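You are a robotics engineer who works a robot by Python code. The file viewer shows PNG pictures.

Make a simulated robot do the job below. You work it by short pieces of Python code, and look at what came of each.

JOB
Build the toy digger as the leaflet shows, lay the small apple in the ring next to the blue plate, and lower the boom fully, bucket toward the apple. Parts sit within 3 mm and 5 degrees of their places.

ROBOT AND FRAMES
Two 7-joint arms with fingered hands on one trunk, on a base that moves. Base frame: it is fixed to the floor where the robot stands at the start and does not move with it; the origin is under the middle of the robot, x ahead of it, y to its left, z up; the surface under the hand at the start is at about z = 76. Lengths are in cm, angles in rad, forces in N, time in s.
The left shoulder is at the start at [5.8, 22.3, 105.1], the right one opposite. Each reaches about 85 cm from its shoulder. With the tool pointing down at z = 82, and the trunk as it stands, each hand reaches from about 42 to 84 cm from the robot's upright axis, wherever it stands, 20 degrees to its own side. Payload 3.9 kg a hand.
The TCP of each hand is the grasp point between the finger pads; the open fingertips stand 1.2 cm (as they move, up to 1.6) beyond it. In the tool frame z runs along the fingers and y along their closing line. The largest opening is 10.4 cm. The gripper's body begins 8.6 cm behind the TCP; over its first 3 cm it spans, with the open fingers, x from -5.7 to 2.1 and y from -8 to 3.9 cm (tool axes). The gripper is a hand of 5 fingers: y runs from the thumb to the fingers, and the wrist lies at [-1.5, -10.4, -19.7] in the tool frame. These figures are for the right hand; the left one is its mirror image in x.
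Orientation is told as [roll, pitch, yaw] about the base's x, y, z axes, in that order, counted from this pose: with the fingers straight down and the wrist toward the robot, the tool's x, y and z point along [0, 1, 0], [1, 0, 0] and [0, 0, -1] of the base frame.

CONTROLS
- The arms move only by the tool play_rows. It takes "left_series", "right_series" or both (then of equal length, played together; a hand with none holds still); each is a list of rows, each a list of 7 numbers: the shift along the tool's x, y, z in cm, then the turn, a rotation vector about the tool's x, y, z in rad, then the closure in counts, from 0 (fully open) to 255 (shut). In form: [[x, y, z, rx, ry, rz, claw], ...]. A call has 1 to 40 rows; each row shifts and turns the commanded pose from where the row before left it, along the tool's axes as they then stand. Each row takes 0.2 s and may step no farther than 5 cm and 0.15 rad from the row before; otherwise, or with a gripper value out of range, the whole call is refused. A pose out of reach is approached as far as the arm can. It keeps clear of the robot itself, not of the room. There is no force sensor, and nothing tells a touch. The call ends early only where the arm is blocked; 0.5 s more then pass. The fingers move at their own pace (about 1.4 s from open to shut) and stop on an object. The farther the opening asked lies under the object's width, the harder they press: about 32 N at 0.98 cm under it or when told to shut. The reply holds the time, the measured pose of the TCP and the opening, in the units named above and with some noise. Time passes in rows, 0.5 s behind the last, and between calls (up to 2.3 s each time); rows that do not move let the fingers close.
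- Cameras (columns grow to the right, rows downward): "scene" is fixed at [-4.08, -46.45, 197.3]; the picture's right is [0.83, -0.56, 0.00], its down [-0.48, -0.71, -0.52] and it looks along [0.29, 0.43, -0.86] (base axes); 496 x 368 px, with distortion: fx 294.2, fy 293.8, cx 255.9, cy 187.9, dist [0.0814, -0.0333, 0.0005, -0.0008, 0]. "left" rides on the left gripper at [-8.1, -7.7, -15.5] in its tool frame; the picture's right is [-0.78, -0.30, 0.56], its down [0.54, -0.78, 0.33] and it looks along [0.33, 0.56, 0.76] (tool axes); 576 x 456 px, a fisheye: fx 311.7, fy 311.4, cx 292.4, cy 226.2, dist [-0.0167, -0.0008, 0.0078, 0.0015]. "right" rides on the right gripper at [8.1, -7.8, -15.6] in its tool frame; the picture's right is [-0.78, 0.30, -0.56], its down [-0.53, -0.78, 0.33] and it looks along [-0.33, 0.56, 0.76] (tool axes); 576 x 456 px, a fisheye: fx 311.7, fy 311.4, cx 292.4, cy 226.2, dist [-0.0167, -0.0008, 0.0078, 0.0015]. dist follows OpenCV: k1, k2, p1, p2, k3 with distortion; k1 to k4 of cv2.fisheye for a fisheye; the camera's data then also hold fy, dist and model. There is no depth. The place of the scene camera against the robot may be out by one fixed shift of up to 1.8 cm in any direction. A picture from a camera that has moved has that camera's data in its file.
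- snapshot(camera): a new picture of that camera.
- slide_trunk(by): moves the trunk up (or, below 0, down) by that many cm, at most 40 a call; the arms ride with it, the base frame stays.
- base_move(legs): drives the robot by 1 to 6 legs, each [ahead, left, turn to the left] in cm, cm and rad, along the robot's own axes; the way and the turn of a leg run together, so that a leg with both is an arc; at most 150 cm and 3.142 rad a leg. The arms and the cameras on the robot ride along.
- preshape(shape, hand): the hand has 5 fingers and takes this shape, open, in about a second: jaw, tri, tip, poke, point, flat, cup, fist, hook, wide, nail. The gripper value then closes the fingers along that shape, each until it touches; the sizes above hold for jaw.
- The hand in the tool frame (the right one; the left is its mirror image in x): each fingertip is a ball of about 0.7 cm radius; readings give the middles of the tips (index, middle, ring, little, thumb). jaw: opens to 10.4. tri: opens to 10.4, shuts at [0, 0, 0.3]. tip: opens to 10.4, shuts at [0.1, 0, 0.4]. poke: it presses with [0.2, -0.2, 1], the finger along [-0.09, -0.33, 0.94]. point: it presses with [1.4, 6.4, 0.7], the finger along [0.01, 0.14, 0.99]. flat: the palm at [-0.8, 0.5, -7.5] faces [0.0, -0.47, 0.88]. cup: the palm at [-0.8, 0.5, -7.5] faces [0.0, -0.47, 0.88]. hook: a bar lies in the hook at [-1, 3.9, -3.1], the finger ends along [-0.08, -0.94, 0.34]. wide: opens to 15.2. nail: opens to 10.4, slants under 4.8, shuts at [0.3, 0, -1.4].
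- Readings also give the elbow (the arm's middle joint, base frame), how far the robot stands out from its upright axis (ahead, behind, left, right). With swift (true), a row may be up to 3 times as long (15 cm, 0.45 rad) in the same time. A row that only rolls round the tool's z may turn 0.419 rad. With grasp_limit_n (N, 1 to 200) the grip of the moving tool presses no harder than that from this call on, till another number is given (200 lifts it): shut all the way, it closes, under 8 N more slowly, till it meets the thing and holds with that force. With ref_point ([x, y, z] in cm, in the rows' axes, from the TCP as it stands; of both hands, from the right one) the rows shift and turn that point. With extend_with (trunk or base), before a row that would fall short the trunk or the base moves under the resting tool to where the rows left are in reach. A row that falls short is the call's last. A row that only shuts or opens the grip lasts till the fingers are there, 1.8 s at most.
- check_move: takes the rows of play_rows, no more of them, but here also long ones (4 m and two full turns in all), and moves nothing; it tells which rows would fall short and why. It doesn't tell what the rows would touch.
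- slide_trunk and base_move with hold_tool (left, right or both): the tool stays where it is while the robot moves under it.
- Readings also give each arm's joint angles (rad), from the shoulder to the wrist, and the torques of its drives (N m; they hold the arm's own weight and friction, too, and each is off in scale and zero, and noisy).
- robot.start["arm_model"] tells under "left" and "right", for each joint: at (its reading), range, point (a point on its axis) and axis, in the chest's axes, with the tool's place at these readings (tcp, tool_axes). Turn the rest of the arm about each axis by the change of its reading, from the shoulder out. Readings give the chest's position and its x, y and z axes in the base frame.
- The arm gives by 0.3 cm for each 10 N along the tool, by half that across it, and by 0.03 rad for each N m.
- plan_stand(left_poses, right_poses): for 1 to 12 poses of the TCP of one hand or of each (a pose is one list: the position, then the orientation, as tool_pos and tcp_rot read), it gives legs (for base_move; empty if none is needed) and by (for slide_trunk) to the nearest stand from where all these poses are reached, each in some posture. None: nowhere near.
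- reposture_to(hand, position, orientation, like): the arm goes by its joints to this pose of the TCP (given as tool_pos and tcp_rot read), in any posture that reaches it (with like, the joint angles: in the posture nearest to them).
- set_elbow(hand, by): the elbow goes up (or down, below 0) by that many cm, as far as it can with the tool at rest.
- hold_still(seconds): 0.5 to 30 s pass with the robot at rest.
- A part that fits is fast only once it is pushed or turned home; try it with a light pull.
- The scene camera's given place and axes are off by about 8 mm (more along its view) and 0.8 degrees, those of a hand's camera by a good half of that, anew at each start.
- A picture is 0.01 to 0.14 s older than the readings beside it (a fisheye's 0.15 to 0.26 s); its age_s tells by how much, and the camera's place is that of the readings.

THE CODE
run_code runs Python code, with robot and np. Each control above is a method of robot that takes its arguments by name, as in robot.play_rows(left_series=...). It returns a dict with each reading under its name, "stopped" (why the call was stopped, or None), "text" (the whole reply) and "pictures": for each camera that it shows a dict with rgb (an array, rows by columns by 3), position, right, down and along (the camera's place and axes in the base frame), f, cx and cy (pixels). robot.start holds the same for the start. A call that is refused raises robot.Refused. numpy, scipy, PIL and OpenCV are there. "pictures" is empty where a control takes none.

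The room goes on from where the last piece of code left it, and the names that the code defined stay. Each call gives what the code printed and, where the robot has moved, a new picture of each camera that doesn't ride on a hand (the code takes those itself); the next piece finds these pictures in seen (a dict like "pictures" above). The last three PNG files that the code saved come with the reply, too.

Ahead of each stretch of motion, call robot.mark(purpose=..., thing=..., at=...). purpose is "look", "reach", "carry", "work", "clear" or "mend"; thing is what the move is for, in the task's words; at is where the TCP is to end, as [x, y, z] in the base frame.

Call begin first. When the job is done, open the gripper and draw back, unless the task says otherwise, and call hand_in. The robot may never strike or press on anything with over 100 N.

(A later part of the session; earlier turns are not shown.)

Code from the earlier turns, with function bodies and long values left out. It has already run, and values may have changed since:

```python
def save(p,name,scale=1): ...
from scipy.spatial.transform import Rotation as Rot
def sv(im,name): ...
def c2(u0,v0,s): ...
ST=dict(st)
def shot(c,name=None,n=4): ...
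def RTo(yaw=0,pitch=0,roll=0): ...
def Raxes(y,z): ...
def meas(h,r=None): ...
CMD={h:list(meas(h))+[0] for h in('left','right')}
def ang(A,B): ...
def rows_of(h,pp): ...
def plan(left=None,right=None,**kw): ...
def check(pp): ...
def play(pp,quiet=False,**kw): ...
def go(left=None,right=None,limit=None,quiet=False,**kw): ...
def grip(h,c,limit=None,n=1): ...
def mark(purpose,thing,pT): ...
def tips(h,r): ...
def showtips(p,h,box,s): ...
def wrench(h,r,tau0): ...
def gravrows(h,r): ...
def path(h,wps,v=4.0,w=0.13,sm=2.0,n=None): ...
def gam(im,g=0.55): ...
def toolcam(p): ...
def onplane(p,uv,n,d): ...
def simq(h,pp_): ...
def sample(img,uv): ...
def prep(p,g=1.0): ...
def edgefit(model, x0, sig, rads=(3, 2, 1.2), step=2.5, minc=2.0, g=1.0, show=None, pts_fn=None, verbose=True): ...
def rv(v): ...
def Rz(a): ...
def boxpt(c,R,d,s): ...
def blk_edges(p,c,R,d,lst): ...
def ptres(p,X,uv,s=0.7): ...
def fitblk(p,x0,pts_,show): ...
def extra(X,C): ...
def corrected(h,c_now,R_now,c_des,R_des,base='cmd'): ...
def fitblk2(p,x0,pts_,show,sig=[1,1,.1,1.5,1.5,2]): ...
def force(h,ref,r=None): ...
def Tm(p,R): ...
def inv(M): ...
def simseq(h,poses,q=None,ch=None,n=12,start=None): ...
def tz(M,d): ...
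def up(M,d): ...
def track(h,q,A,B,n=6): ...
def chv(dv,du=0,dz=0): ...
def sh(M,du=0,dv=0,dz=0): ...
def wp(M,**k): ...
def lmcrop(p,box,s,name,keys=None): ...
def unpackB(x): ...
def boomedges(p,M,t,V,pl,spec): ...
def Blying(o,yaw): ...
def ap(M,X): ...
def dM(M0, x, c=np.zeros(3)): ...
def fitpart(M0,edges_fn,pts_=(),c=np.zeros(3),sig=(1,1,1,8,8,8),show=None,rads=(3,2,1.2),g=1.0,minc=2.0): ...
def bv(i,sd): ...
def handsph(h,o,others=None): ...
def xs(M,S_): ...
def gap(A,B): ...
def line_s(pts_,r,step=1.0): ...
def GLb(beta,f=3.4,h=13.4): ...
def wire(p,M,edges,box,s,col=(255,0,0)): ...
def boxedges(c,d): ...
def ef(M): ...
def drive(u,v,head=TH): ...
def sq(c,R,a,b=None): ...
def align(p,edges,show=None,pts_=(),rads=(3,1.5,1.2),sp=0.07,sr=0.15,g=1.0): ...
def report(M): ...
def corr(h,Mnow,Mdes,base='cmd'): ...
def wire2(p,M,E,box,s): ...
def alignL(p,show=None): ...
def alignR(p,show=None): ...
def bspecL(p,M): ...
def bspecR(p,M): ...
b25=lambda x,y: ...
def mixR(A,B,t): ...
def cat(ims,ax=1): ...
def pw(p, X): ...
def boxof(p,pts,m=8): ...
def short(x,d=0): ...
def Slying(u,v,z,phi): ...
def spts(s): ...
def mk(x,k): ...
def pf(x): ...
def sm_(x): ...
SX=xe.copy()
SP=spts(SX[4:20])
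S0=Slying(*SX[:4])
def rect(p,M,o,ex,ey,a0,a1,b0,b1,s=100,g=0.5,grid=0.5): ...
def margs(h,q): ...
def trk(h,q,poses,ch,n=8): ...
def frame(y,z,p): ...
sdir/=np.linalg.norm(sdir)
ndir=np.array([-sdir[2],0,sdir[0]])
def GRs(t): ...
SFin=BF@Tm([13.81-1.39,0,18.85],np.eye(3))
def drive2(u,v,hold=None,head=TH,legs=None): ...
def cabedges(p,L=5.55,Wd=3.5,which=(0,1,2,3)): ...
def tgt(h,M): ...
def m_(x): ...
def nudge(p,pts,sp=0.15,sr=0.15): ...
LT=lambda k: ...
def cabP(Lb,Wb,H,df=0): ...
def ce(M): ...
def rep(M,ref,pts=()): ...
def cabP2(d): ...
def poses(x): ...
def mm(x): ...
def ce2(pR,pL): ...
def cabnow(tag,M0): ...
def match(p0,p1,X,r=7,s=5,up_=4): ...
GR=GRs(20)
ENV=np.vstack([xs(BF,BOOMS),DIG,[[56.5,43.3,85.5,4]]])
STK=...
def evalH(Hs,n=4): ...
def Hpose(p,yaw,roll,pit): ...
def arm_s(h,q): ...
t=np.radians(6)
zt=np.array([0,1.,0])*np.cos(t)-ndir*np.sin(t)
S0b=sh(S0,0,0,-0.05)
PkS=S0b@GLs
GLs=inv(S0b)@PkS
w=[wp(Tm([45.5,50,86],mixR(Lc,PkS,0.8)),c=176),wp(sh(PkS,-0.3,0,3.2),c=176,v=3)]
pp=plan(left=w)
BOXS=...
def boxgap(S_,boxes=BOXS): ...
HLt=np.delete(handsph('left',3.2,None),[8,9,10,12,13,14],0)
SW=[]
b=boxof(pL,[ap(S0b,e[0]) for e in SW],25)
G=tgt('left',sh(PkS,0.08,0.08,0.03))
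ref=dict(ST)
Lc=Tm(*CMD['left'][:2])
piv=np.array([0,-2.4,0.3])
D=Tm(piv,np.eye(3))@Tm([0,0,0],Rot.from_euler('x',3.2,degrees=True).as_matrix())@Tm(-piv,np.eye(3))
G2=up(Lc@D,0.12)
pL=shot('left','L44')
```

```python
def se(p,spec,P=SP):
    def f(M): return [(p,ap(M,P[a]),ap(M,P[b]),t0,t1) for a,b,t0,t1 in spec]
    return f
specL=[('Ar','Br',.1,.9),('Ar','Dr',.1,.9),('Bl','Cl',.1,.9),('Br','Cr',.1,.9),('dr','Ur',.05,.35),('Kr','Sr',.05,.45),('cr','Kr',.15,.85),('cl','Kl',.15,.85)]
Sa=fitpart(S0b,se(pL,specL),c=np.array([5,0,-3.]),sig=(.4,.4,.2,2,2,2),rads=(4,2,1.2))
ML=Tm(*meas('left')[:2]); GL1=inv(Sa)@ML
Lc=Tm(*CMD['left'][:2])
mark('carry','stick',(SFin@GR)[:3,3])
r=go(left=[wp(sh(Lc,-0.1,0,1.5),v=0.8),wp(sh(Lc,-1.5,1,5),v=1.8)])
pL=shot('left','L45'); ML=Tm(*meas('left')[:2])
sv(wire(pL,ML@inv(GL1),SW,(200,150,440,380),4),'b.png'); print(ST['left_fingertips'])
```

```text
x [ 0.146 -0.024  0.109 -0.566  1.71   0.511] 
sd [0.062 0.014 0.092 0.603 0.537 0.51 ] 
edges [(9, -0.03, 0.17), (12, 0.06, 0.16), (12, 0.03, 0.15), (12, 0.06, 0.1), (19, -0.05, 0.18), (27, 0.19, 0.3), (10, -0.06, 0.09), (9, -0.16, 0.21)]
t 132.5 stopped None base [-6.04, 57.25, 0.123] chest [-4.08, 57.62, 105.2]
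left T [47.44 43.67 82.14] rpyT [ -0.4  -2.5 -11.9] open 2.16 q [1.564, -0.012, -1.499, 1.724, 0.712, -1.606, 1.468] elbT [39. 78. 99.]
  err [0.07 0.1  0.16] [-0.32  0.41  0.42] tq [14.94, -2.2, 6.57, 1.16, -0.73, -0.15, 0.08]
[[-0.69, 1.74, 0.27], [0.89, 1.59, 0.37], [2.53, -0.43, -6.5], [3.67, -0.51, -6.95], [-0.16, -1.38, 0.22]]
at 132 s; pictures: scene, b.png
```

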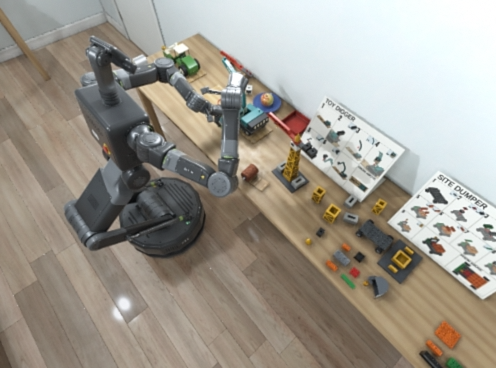

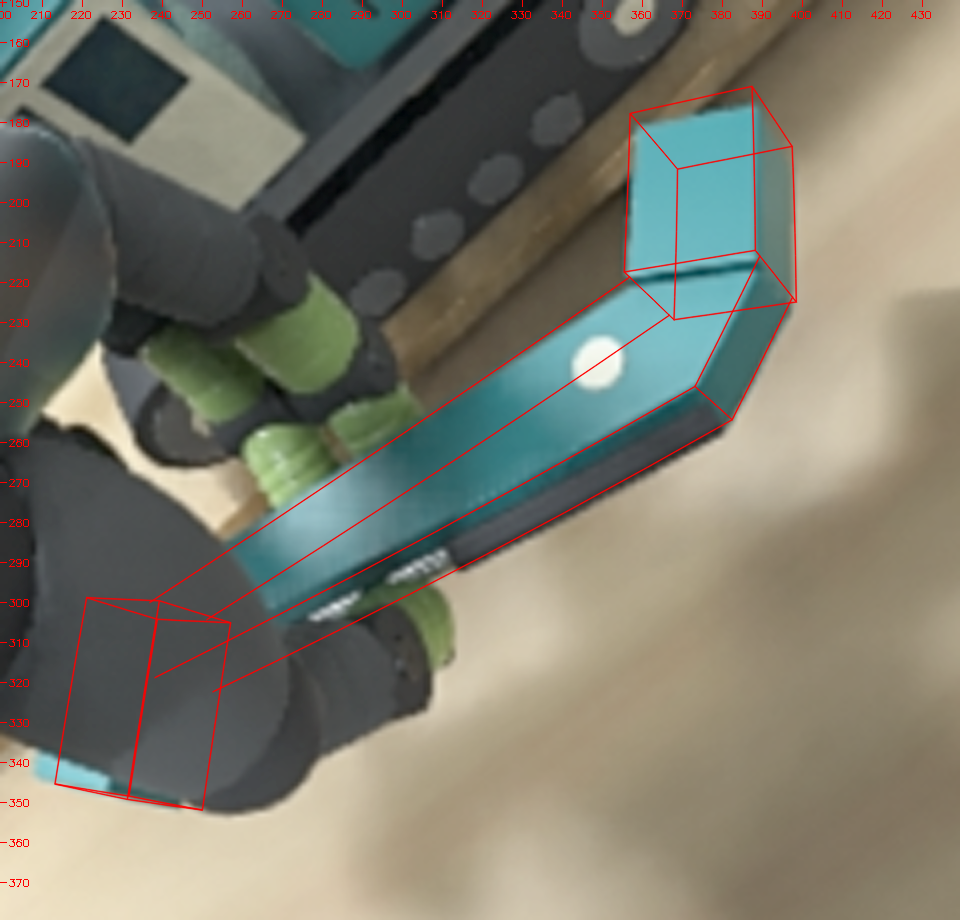

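```python
def GRs(t,f=1.45,h=1.15):
    t=np.radians(t); z=np.array([np.sin(t),0,-np.cos(t)])
    return frame([0,-1,0],z,np.array([f,0,h])-0.35*z)
GR=GRs(20)
Hs=Hpose([46,63,103],35,28,10); HA=Hs@GL1; HB=Hs@GR
Lc=Tm(*CMD['left'][:2]); Rc=Tm(*CMD['right'][:2])
wl=[wp(Tm([44.5,53,89],mixR(Lc,HA,0.25))),wp(Tm([43,64,96],mixR(Lc,HA,0.75))),wp(HA)]
wr=[wp(Tm([47.5,46,112],HB[:3,:3]),c=140),wp(tz(HB,-5),c=140)]
pp=plan(left=wl,right=wr); check(pp)
HLt=np.delete(handsph('left',2,None),[8,9,10,12,13,14],0); HRt=np.delete(handsph('right',4.7,None),[8,9,10,12,13,14],0)
for a,b in zip(pp['left'],pp['right']):
    A=Tm(a[0],a[1]); B=Tm(b[0],b[1]); S_=xs(A@inv(GL1),STK)
    print(np.round(a[0],1),np.round(b[0],1),gap(xs(A,HLt),xs(B,HRt))[0],gap(S_,xs(B,HRt))[0],gap(xs(A,HLt),ENV)[0],gap(S_,ENV)[0],gap(xs(B,HRt),ENV)[0])
```

```text
[12, 12] every row is in reach
left fingertips at the last pose, as now bent (base frame): [[37.4, 73.0, 98.4], [37.6, 73.9, 97.0], [40.3, 80.2, 99.4], [40.6, 81.3, 98.7], [35.1, 75.2, 98.6]]
right fingertips at the last pose, as now bent (base frame): [[36.9, 69.5, 109.8], [38.2, 68.4, 109.5], [35.6, 62.3, 112.5], [36.1, 61.2, 112.9], [33.3, 65.0, 106.7]]
[47.1 44.4 82.6] [ 48.   34.8 111.1] 11.5 24.9 0.7 4.6 17.7
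[46.5 46.6 84.2] [ 47.9  36.9 111.2] 10.6 23.1 2.0 5.3 16.6
[45.5 49.6 86.4] [ 47.8  39.8 111.5] 10.0 20.7 4.7 5.7 15.3
[44.8 52.4 88.5] [ 47.6  42.6 111.7] 10.0 18.3 7.8 7.3 14.4
[44.2 55.1 90.3] [ 47.4  45.5 111.8] 10.4 16.1 10.5 9.4 13.6
[43.9 57.5 91.8] [ 46.9  48.3 111.5] 10.7 13.6 10.9 11.8 12.9
[43.6 59.9 93.4] [ 46.2  51.  110.9] 10.5 10.8 11.0 14.5 12.0
[43.3 62.3 94.9] [ 45.4  53.7 110.3] 10.9 8.1 11.7 16.1 11.5
[43.5 64.7 96.2] [ 44.7  56.4 109.7] 10.4 5.8 12.5 15.7 11.7
[44.2 67.  97.2] [ 44.   59.2 109. ] 10.2 4.1 13.4 15.0 12.5
[44.9 68.7 97.9] [ 43.4  61.2 108.6] 10.4 3.6 13.9 14.6 13.4
[45.2 69.3 98.2] [ 43.2  61.9 108.4] 10.2 3.6 14.0 14.6 13.8
at 132 s; pictures: scene
```

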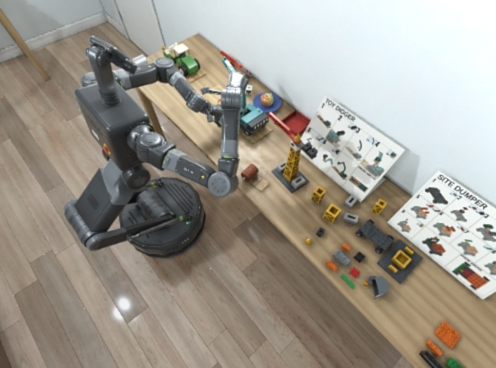

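```python
pp=plan(left=wl,right=wr,v=3.0,w=0.11)
r=play(pp)
pL=shot('left','L46'); pR=shot('right','R46')
ML=Tm(*meas('left')[:2]); Sn=ML@inv(GL1)
save(pL,'a.png',2); save(pR,'b.png',2)
```

```text
t 136.5 stopped None base [-6.04, 57.25, 0.123] chest [-3.87, 58.02, 105.15]
left T [45.3  69.49 98.27] rpyT [-59.9  12.7 -42.6] open 2.09 q [1.272, 0.806, -0.726, 1.679, 2.094, -1.438, 0.567] elbT [ 29. 103.  95.]
right T [ 43.32  62.12 108.58] rpyT [ 10.4 -28.   35.6] open 4.64 q [1.768, 0.511, -0.96, 2.232, -2.091, 1.351, -2.044] elbT [ 36.  21. 106.]
  err [0.08 0.15 0.07] [-0.4   0.09  0.34] tq [14.2, 2.89, 5.78, 1.82, 0.67, 0.56, 0.04]
  err [0.08 0.23 0.15] [0.28 0.25 0.37] tq [12.23, -0.4, 5.49, -1.69, -0.78, -0.59, -0.12]
at 137 s; pictures: scene, a.png, b.png
```

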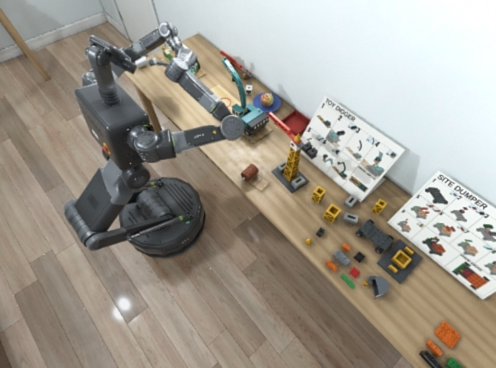

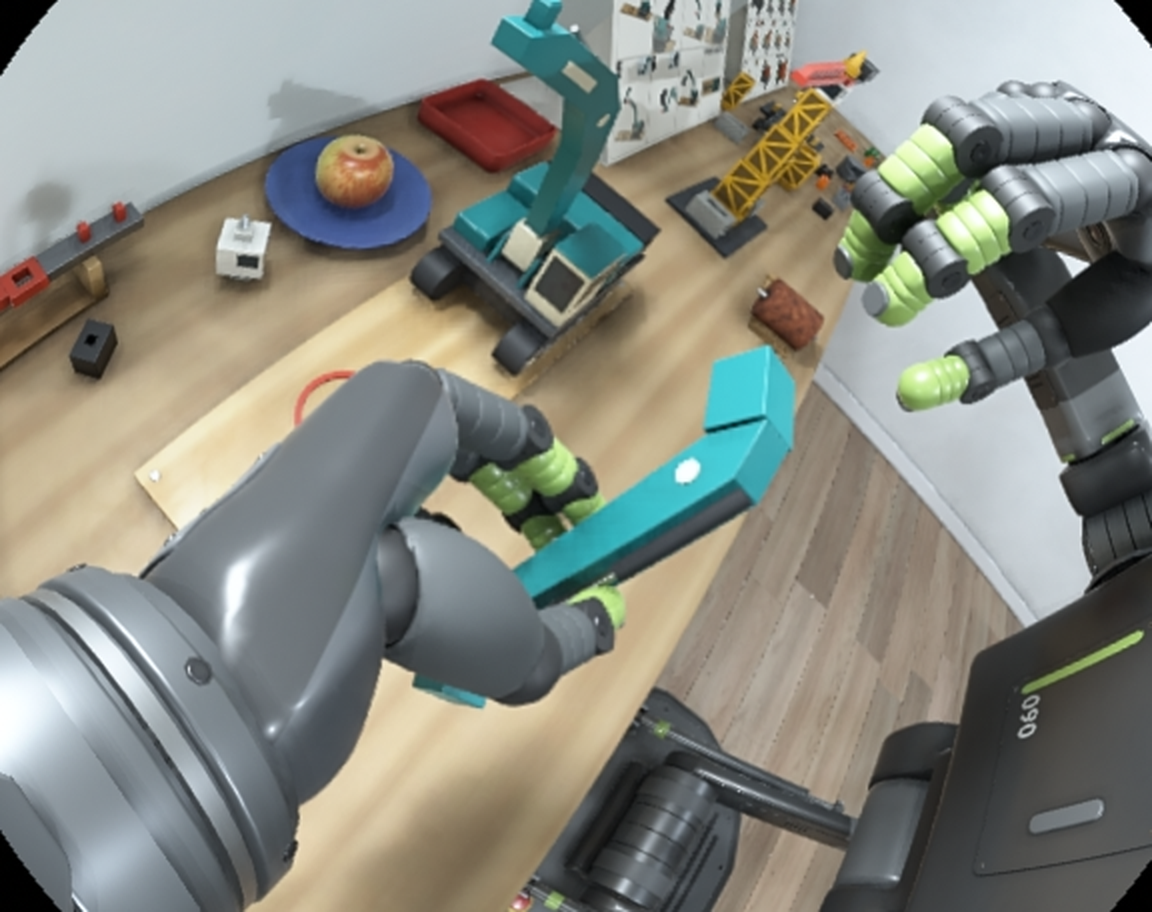

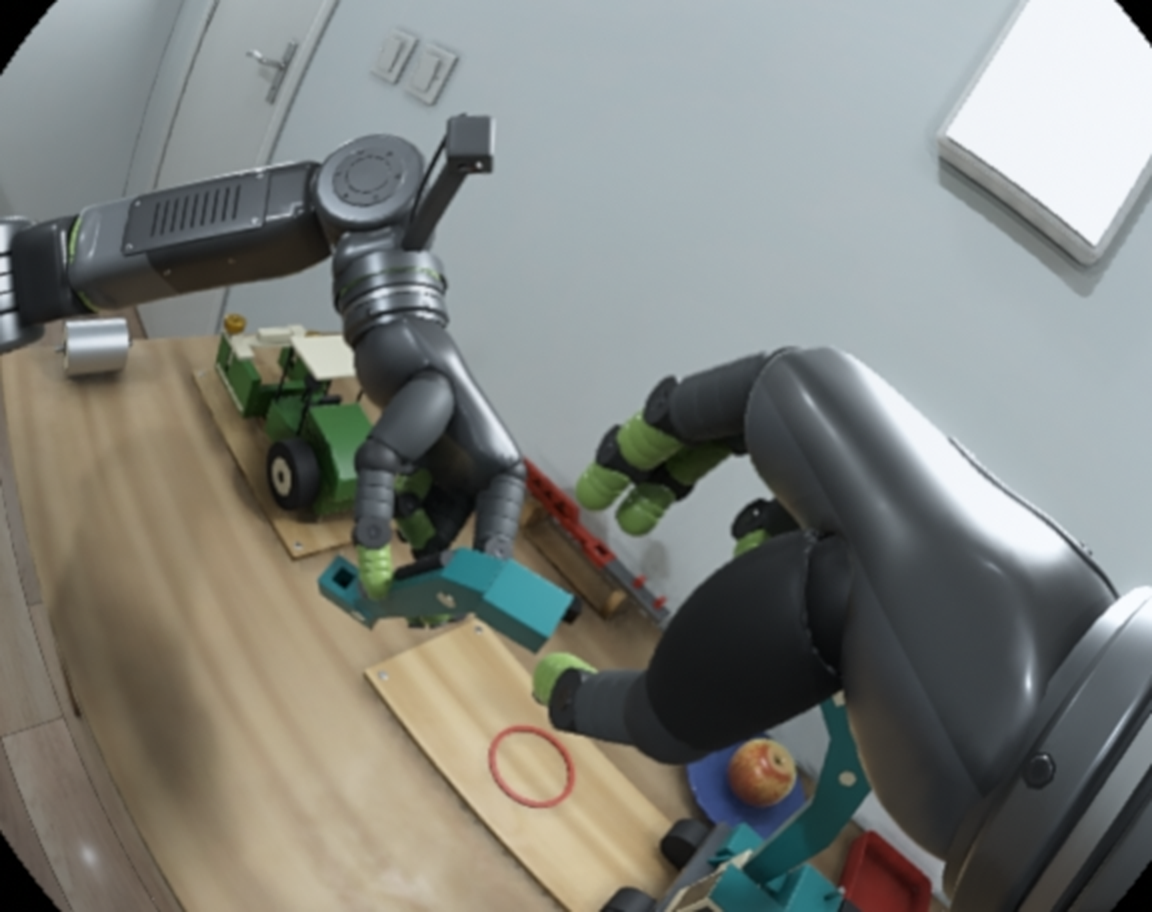

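```python
pL=shot('left','L47'); pR=shot('right','R47')
sv(wire(pL,Sn,SW,(195,160,410,365),5),'a.png'); sv(wire(pR,Sn,SW,(150,255,300,340),8),'b.png'); print(ST['left_fingertips'])
```

```text
[[-0.86, 1.63, 0.34], [0.89, 1.59, 0.37], [2.53, -0.43, -6.5], [3.67, -0.51, -6.95], [-0.08, -1.28, 0.13]]
at 137 s; pictures: a.png, b.png
```

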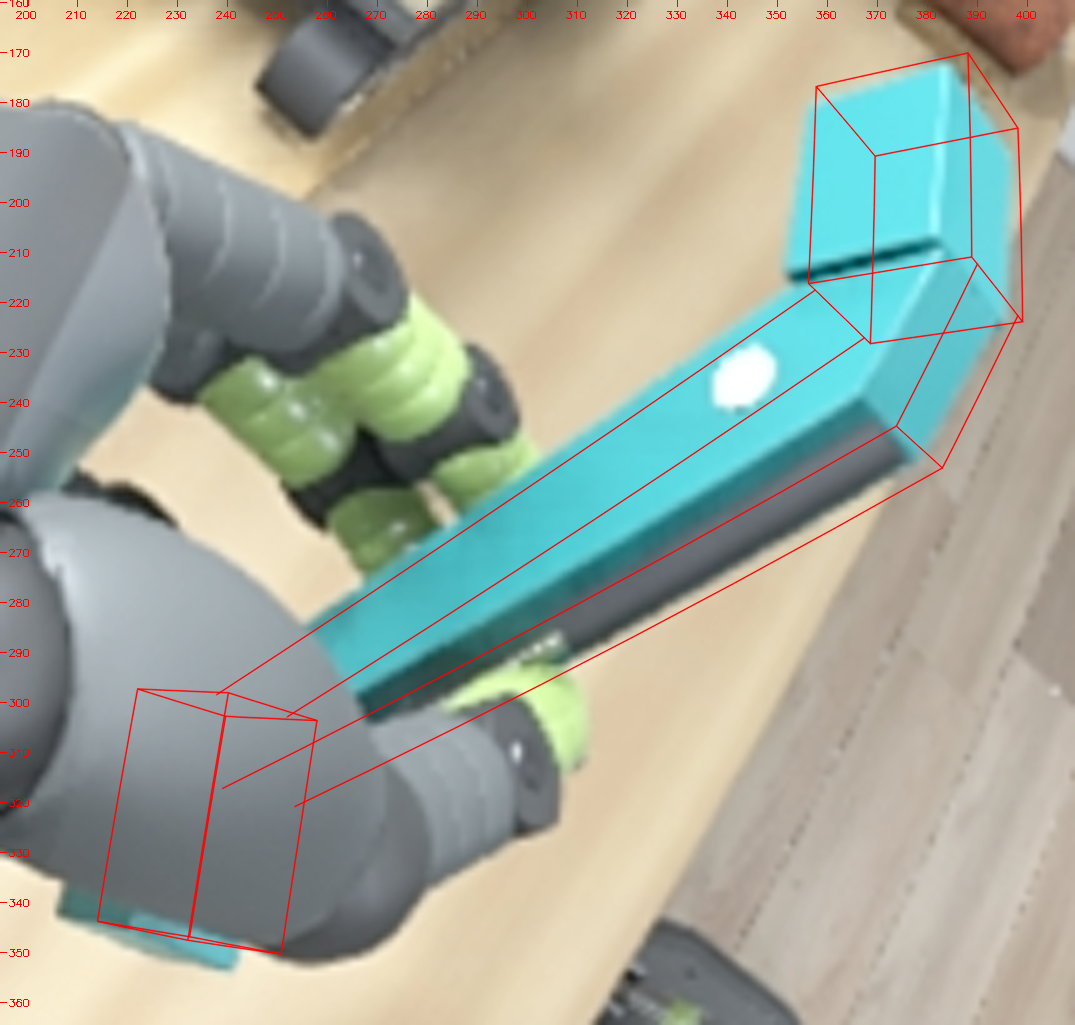

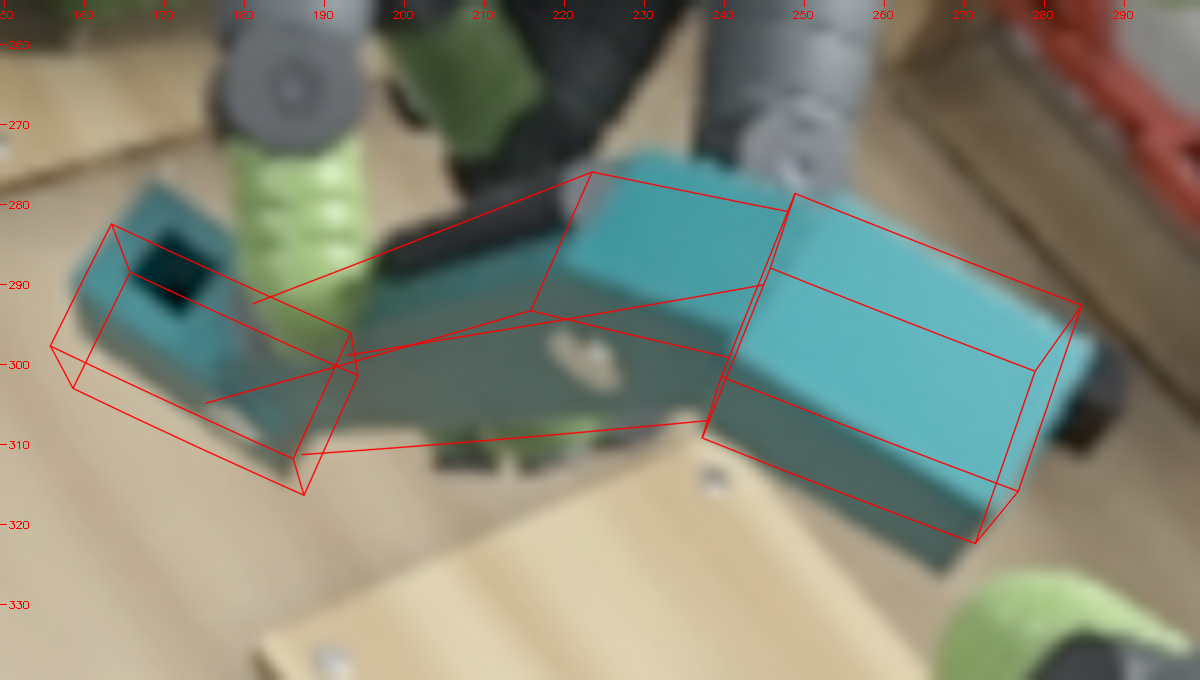

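```python
SP['hole']=np.array([10.25,0,SX[13]])
oL=c2(195,160,5); oR=c2(150,255,8)
pts=[(pL,SP[k],oL(*uv),1) for k,uv in dict(Ar=(812,102),Br=(950,60),Bl=(1010,147),Dr=(783,274),Cr=(940,236),Kr=(864,399),Kl=(917,466),pr=(744,376),Cl=(1008,320)).items()]
pts+=[(pR,SP[k],oR(*uv),1) for k,uv in dict(Br=(1101,345),Bl=(991,510),Al=(941,578),Cl=(728,355),Kr=(642,148),Kl=(556,258),Gr=(155,177),Gl=(68,280),pl=(585,361),hole=(175,273),El=(287,480)).items()]
specR=[('Br','Cr',.1,.7),('Bl','Cl',.1,.9),('Al','Dl',.1,.9),('Br','Bl',.5,.9),('Gr','Gl',.1,.9),('Fl','El',.1,.9),('Kl','cl',.1,.9),('Al','Bl',.2,.8)]
f1=se(pL,specL); f2=se(pR,specR)
Sn2=fitpart(Sn,lambda M:f1(M)+f2(M),pts,c=np.array([5,0,-3.]),sig=(1,1,1,15,15,15),rads=(1.5,1.2),show=[(pL,(250,160,410,320),4),(pR,(150,255,300,340),6)])
rep(Sn2,Sn,[np.array([1.4,0,1])])
```

```text
x [ 0.218  0.186 -0.052  2.711  6.059 -9.468] 
sd [0.008 0.011 0.009 0.109 0.159 0.174] 
edges [(9, 0.61, 0.24), (11, 0.24, 0.1), (10, 0.15, 0.15), (11, 0.19, 0.19), (19, -0.51, 0.13), (27, -0.14, 0.24), (9, -0.04, 0.11), (9, -0.19, 0.09), (9, 0.95, 0.11), (12, -0.04, 0.08), (11, -0.08, 0.16), 0, (5, -0.43, 0.08), (10, -0.18, 0.22), (7, -0.17, 0.16), (2, 1.26, 0.01)]
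pts [-0.5 -0.3  0.3 -0.4  0.7  0.5  0.3 -0.1 -0.1  0.  -1.4  0.  -0.2 -0.6  0.3  0.  -0.5  0.9 -2.6 -0.4 -0.5 -0.5 -0.6 -0.7 -1.6 -1.5 -2.  -0.8 -1.8  0.1 -1.
  0.2 -0.5  0.2 -1.  -0.6 -1.1 -0.  -0.4  0.2]
rot [  5.2  -0.7 -10.3] [array([ 0.04,  0.02, -0.21])]
at 137 s; pictures: fit.png
```

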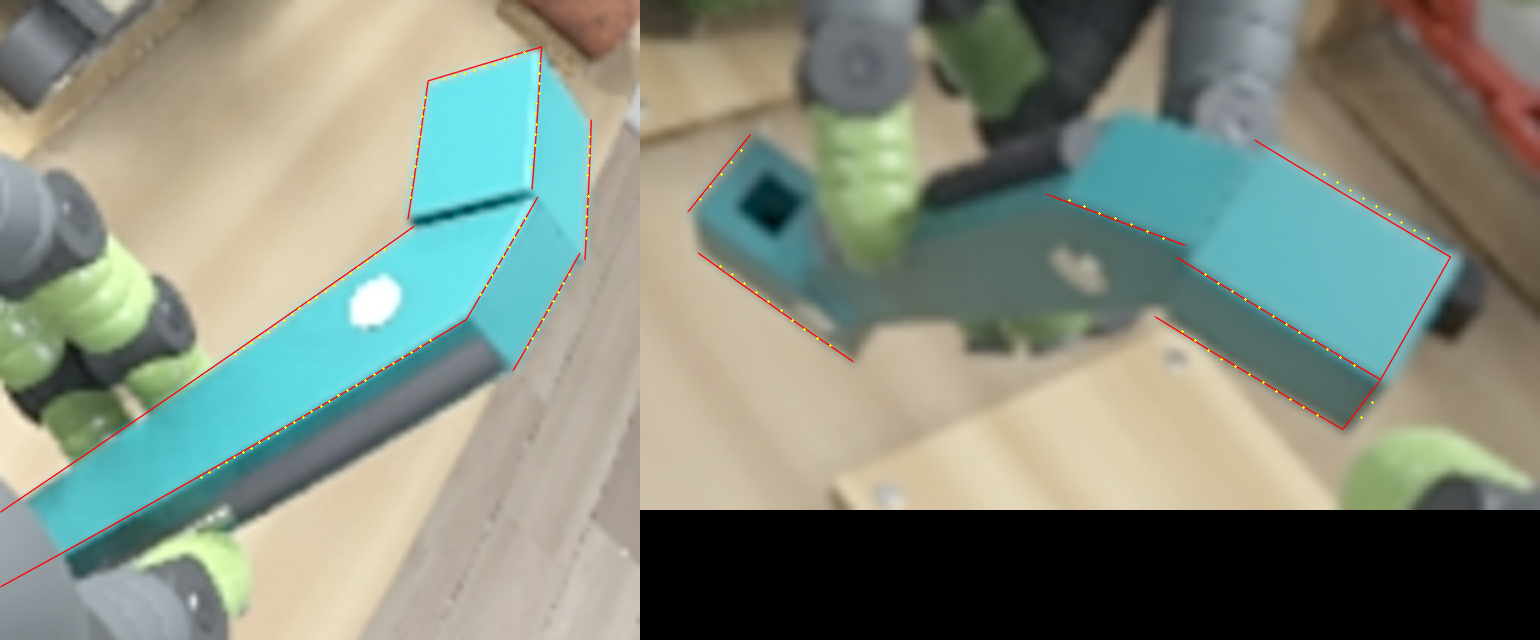

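```python
Sn2=sh(Sn2,0.03,-0.04,0)
HB=Sn2@GR; G=tgt('right',HB)
print(gap(xs(HB,HRt),xs(ML,HLt)))
r=go(right=[wp(tz(G,-2.4),v=1.5,c=150),wp(G,v=1.0,c=150)])
pL=shot('left','L48'); pR=shot('right','R48')
sv(wire(pL,Sn2,SW,(250,100,480,330),4),'a.png'); sv(wire(pR,Sn2,SW,(170,200,380,380),5),'b.png'); print(ST['left_fingertips'])
```

```text
(5.0, 0, 1)
t 138.2 stopped None base [-6.04, 57.25, 0.123] chest [-3.86, 58.04, 105.15]
right T [ 44.73  64.06 103.94] rpyT [ 16.3 -23.6  23.8] open 4.28 q [1.71, 0.428, -1.07, 2.227, -2.262, 1.44, -1.815] elbT [ 37.  24. 104.]
  err [-0.03  0.16  0.1 ] [0.45 0.4  0.2 ] tq [13.0, -1.07, 5.53, -0.6, -0.97, -0.44, -0.06]
[[-0.86, 1.63, 0.34], [0.89, 1.59, 0.37], [2.53, -0.43, -6.5], [3.67, -0.51, -6.95], [0.02, -1.21, 0.25]]
at 138 s; pictures: scene, a.png, b.png
```

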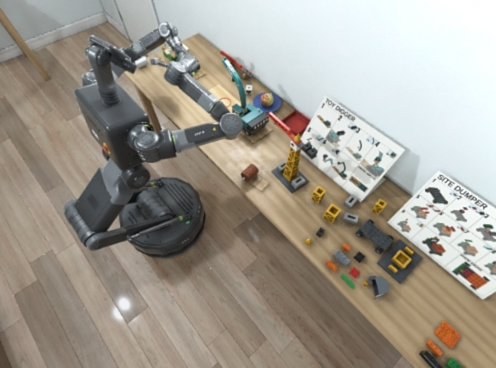

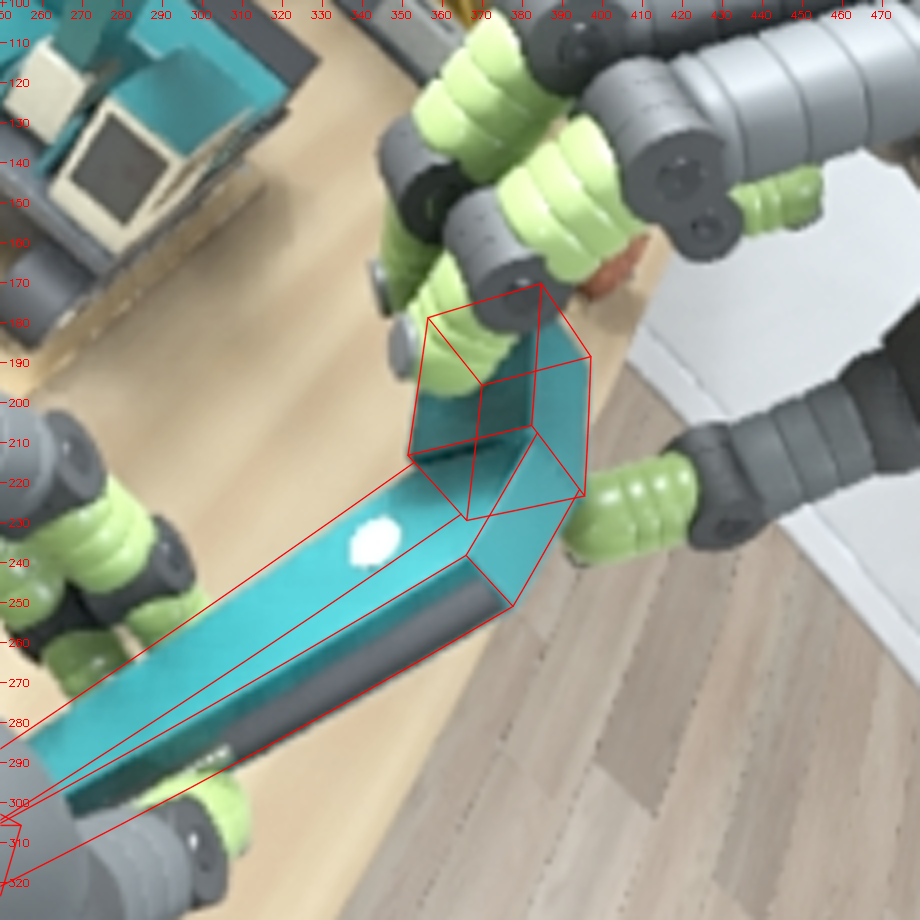

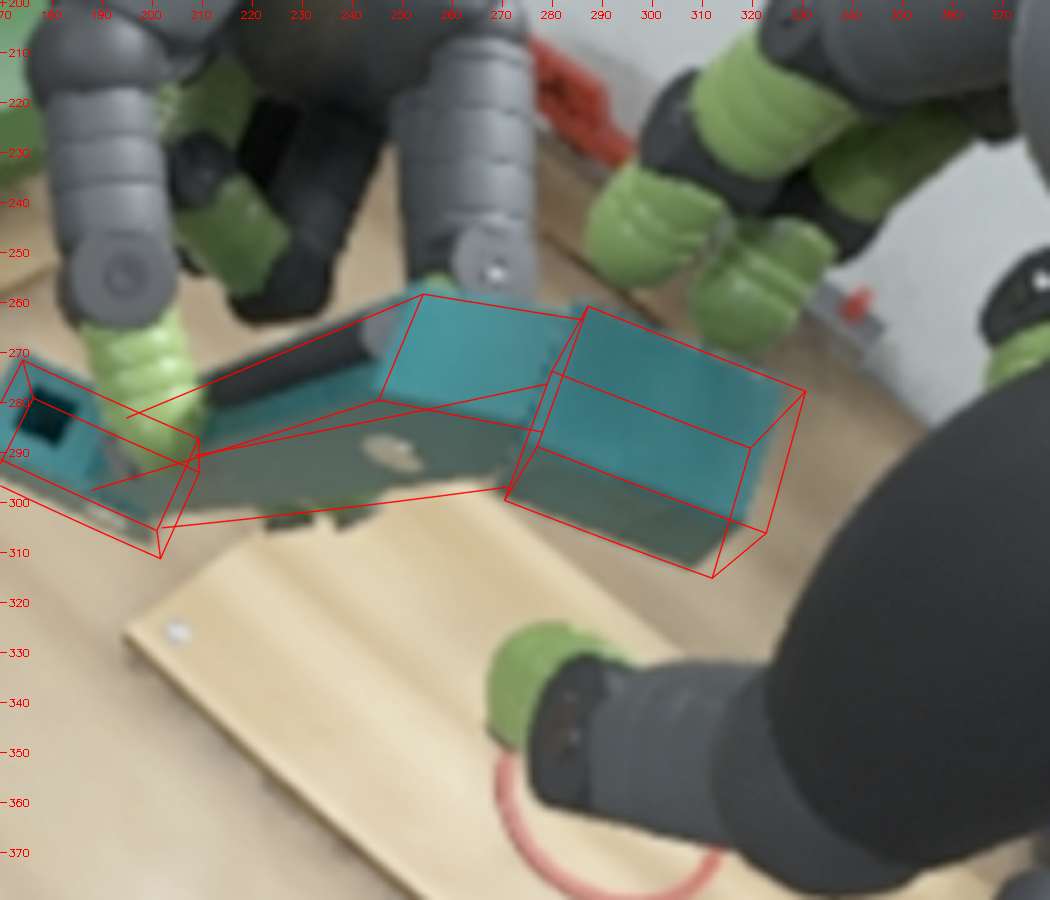

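```python
oR=c2(170,200,5)
pts=[(pR,SP[k],oR(*uv),1) for k,uv in dict(Br=(790,385),Bl=(745,520),Al=(693,568),Kr=(418,285),Kl=(372,392),pl=(393,453),hole=(47,415),Cr=(572,300)).items()]
Sr=fitpart(Sn2,se(pR,[('Br','Cr',.1,.9),('Bl','Cl',.1,.9),('Al','Dl',.1,.9),('Br','Bl',.1,.9),('Kl','cl',.1,.9),('Kr','cr',.1,.6),('dl','Ul',.02,.15),('Fl','El',.1,.8)]),pts,c=np.array([2,0,1.]),sig=(.3,.3,.3,2,2,2),rads=(1.5,1.2),show=[(pR,(150,240,340,330),6)])
MR=Tm(*meas('right')[:2]); Gn=inv(Sr)@MR
print(np.round([ap(Gn,t) for t in np.array(ST['right_fingertips'])[[0,1,4]]],2))
rep(MR,Sr@GR,[np.zeros(3)]); print(np.round(Gn[:3,3]-GR[:3,3],2))
```

```text
x [ 0.097  0.251 -0.148  0.068  0.296 -0.766] 
sd [0.068 0.011 0.062 0.304 0.262 0.349] 
edges [(11, 0.46, 0.45), (15, -0.05, 0.15), (14, -0.14, 0.13), (9, 0.15, 0.16), (10, 0.11, 0.16), (3, -0.27, 0.29), (4, -0.04, 0.24), (10, 0.03, 0.19)]
pts [-0.7 -0.2 -0.   0.7  0.1  0.4 -1.6 -0.1 -1.6 -0.9  0.1 -0.2 -0.1  0.7 -0.1 -0.5]
[[ 2.21 -2.55  1.64]
 [ 0.46 -2.6   0.9 ]
 [ 1.14  3.19  1.38]]
rot [ 0.1  0.8 -0.7] [array([-0.21, -0.32,  0.1 ])]
[-0.23  0.25  0.2 ]
at 138 s; pictures: fit.png
```

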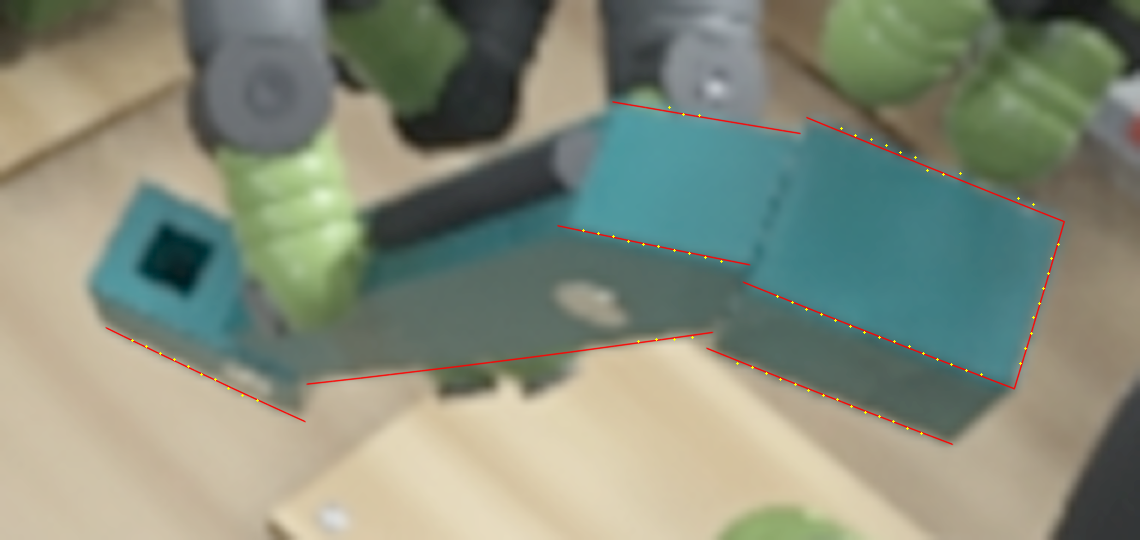

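```python
Rc=Tm(*CMD['right'][:2])
d=Sr[:3,:3]@np.array([0.12,-0.2,-0.3])
r=go(right=[wp(sh(Rc,*d),c=185,t=0.4)])
r=grip('right',250,limit=20,n=4)
print(ST['right_fingertips'],ST['left_fingertips'])
pL=shot('left','L49'); pR=shot('right','R49')
sv(wire(pL,Sn2,SW,(250,100,480,330),4),'a.png'); sv(wire(pR,Sr,SW,(150,200,380,380),5),'b.png')
```

```text
t 139.3 stopped None base [-6.04, 57.25, 0.123] chest [-3.86, 58.04, 105.16]
right T [ 44.9   64.2  103.61] rpyT [ 16.2 -23.6  23.8] open 2.86 q [1.707, 0.424, -1.077, 2.217, -2.269, 1.431, -1.82] elbT [ 38.  24. 104.]
  err [-0.11  0.09 -0.03] [0.36 0.36 0.16] tq [13.77, -1.37, 5.8, -1.5, -0.85, -0.38, -0.07]
t 141.1 stopped None base [-6.04, 57.25, 0.123] chest [-3.87, 58.04, 105.15]
right T [ 44.88  64.23 103.61] rpyT [ 16.2 -23.6  23.8] open 1.68 q [1.705, 0.424, -1.077, 2.217, -2.271, 1.431, -1.82] elbT [ 38.  24. 104.]
  err [-0.13  0.12 -0.03] [0.36 0.36 0.22] tq [13.57, -0.37, 6.06, -1.26, -0.89, -0.38, -0.12]
[[0.81, 1.55, 0.39], [-0.94, 1.53, 0.23], [-2.5, -0.66, -6.3], [-3.61, -0.77, -6.84], [-0.01, -1.49, 0.2]] [[-0.86, 1.63, 0.34], [0.89, 1.59, 0.37], [2.53, -0.43, -6.5], [3.67, -0.51, -6.95], [0.02, -1.21, 0.25]]
at 141 s; pictures: scene, a.png, b.png
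```

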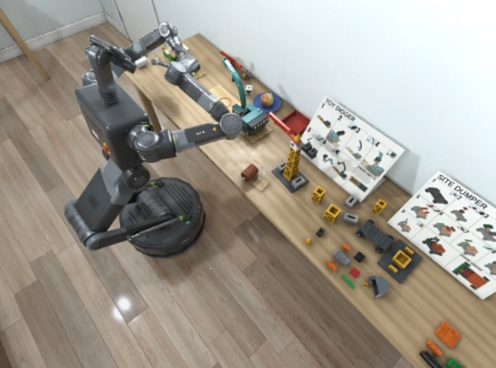

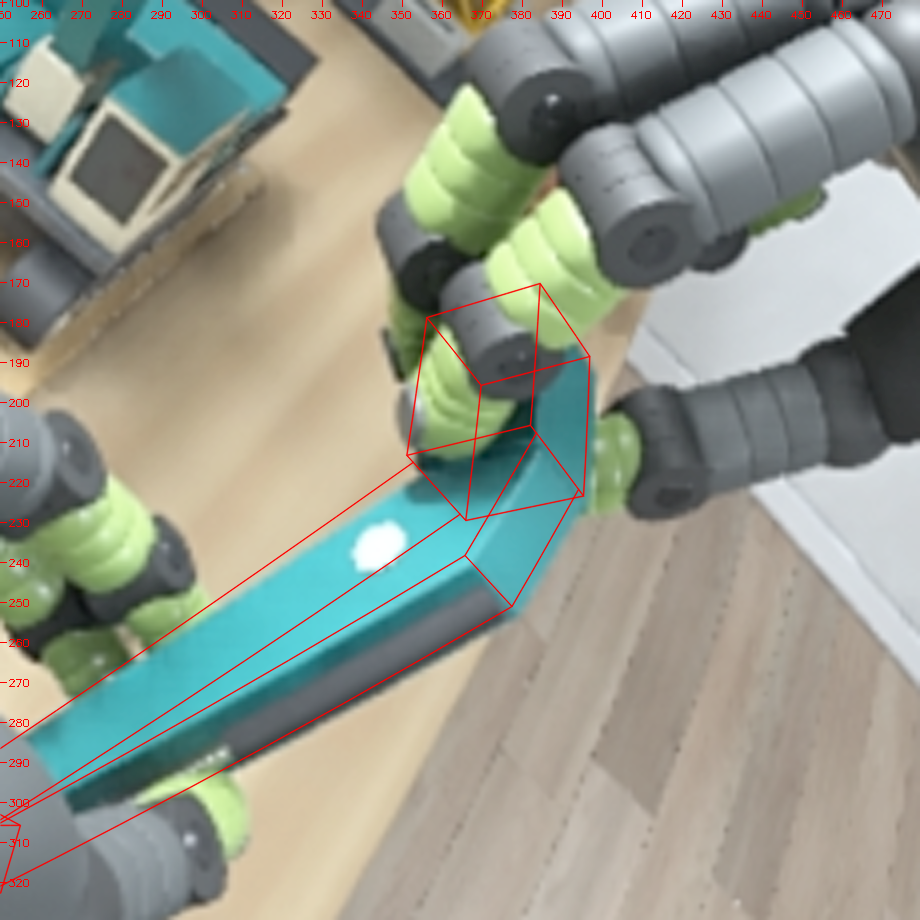

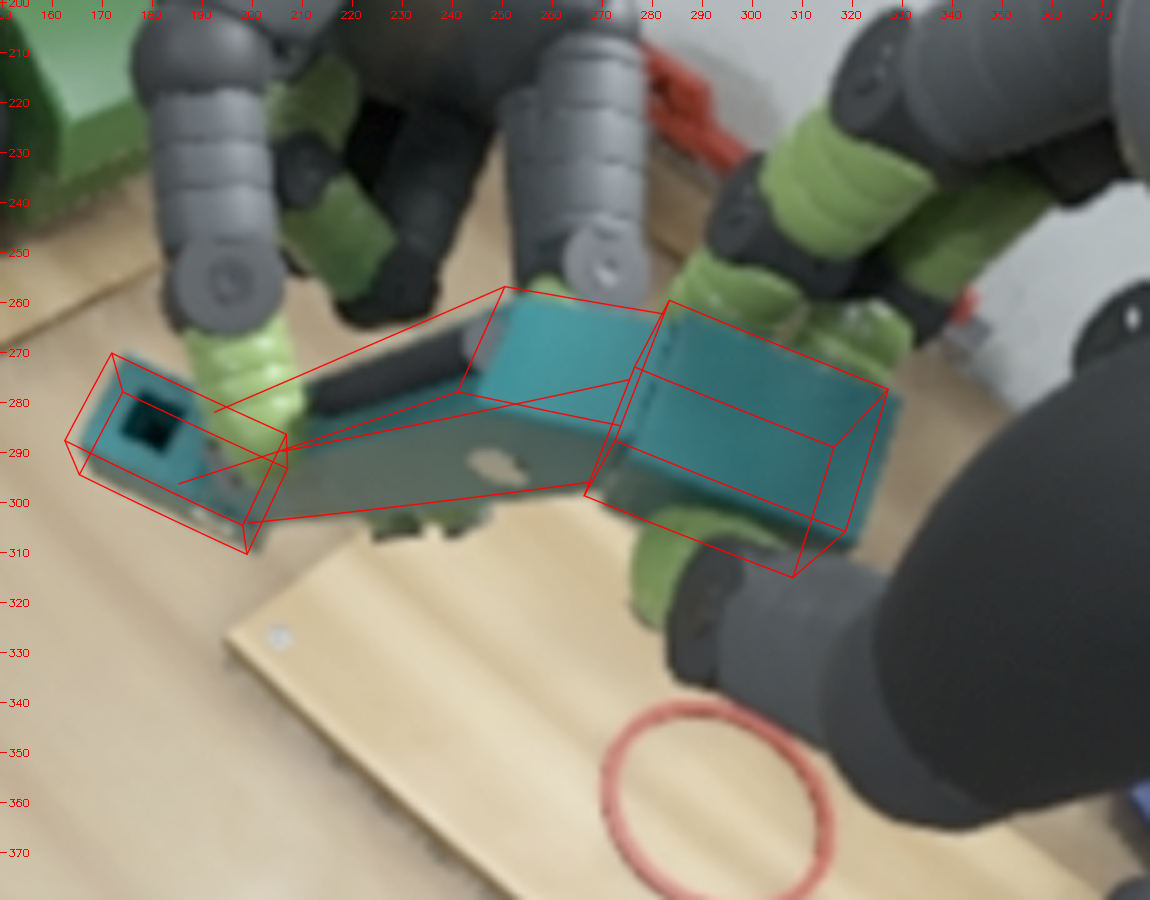

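```python
Lc=Tm(*CMD['left'][:2])
La=tz(Lc,-5)
mark('clear','stick',La[:3,3])
r=go(left=[wp(Lc,c=165,t=0.6),wp(La,v=1.8,c=165)])
pR=shot('right','R50'); pL=shot('left','L50')
MR=Tm(*meas('right')[:2])
Sr0=Tm(*meas('right')[:2])@inv(GR)
sv(wire(pR,Sr0,SW,(150,230,350,340),6),'b.png'); save(pL,'a.png',2)
Lv=Tm([50,73,97],RTo(-20,-25)); print(np.round(Lv,2), np.round(ap(Lv,np.array([-8.1,-7.7,-15.5])),1))
```

```text
t 143.8 stopped None base [-6.04, 57.25, 0.123] chest [-3.85, 58.05, 105.15]
left T [ 48.57  72.4  100.72] rpyT [-59.9  12.7 -42.6] open 3.7 q [1.365, 0.766, -0.717, 1.489, 2.112, -1.56, 0.503] elbT [ 30. 102.  97.]
  err [0.01 0.29 0.05] [-0.4   0.09  0.34] tq [15.38, 2.22, 5.58, 2.02, 0.73, 0.39, -0.02]
[[ 0.34  0.85  0.4  50.  ]
 [ 0.94 -0.31 -0.14 73.  ]
 [ 0.    0.42 -0.91 97.  ]
 [ 0.    0.    0.    1.  ]] [ 34.5  70.  107.8]
at 144 s; pictures: scene, b.png, a.png
```

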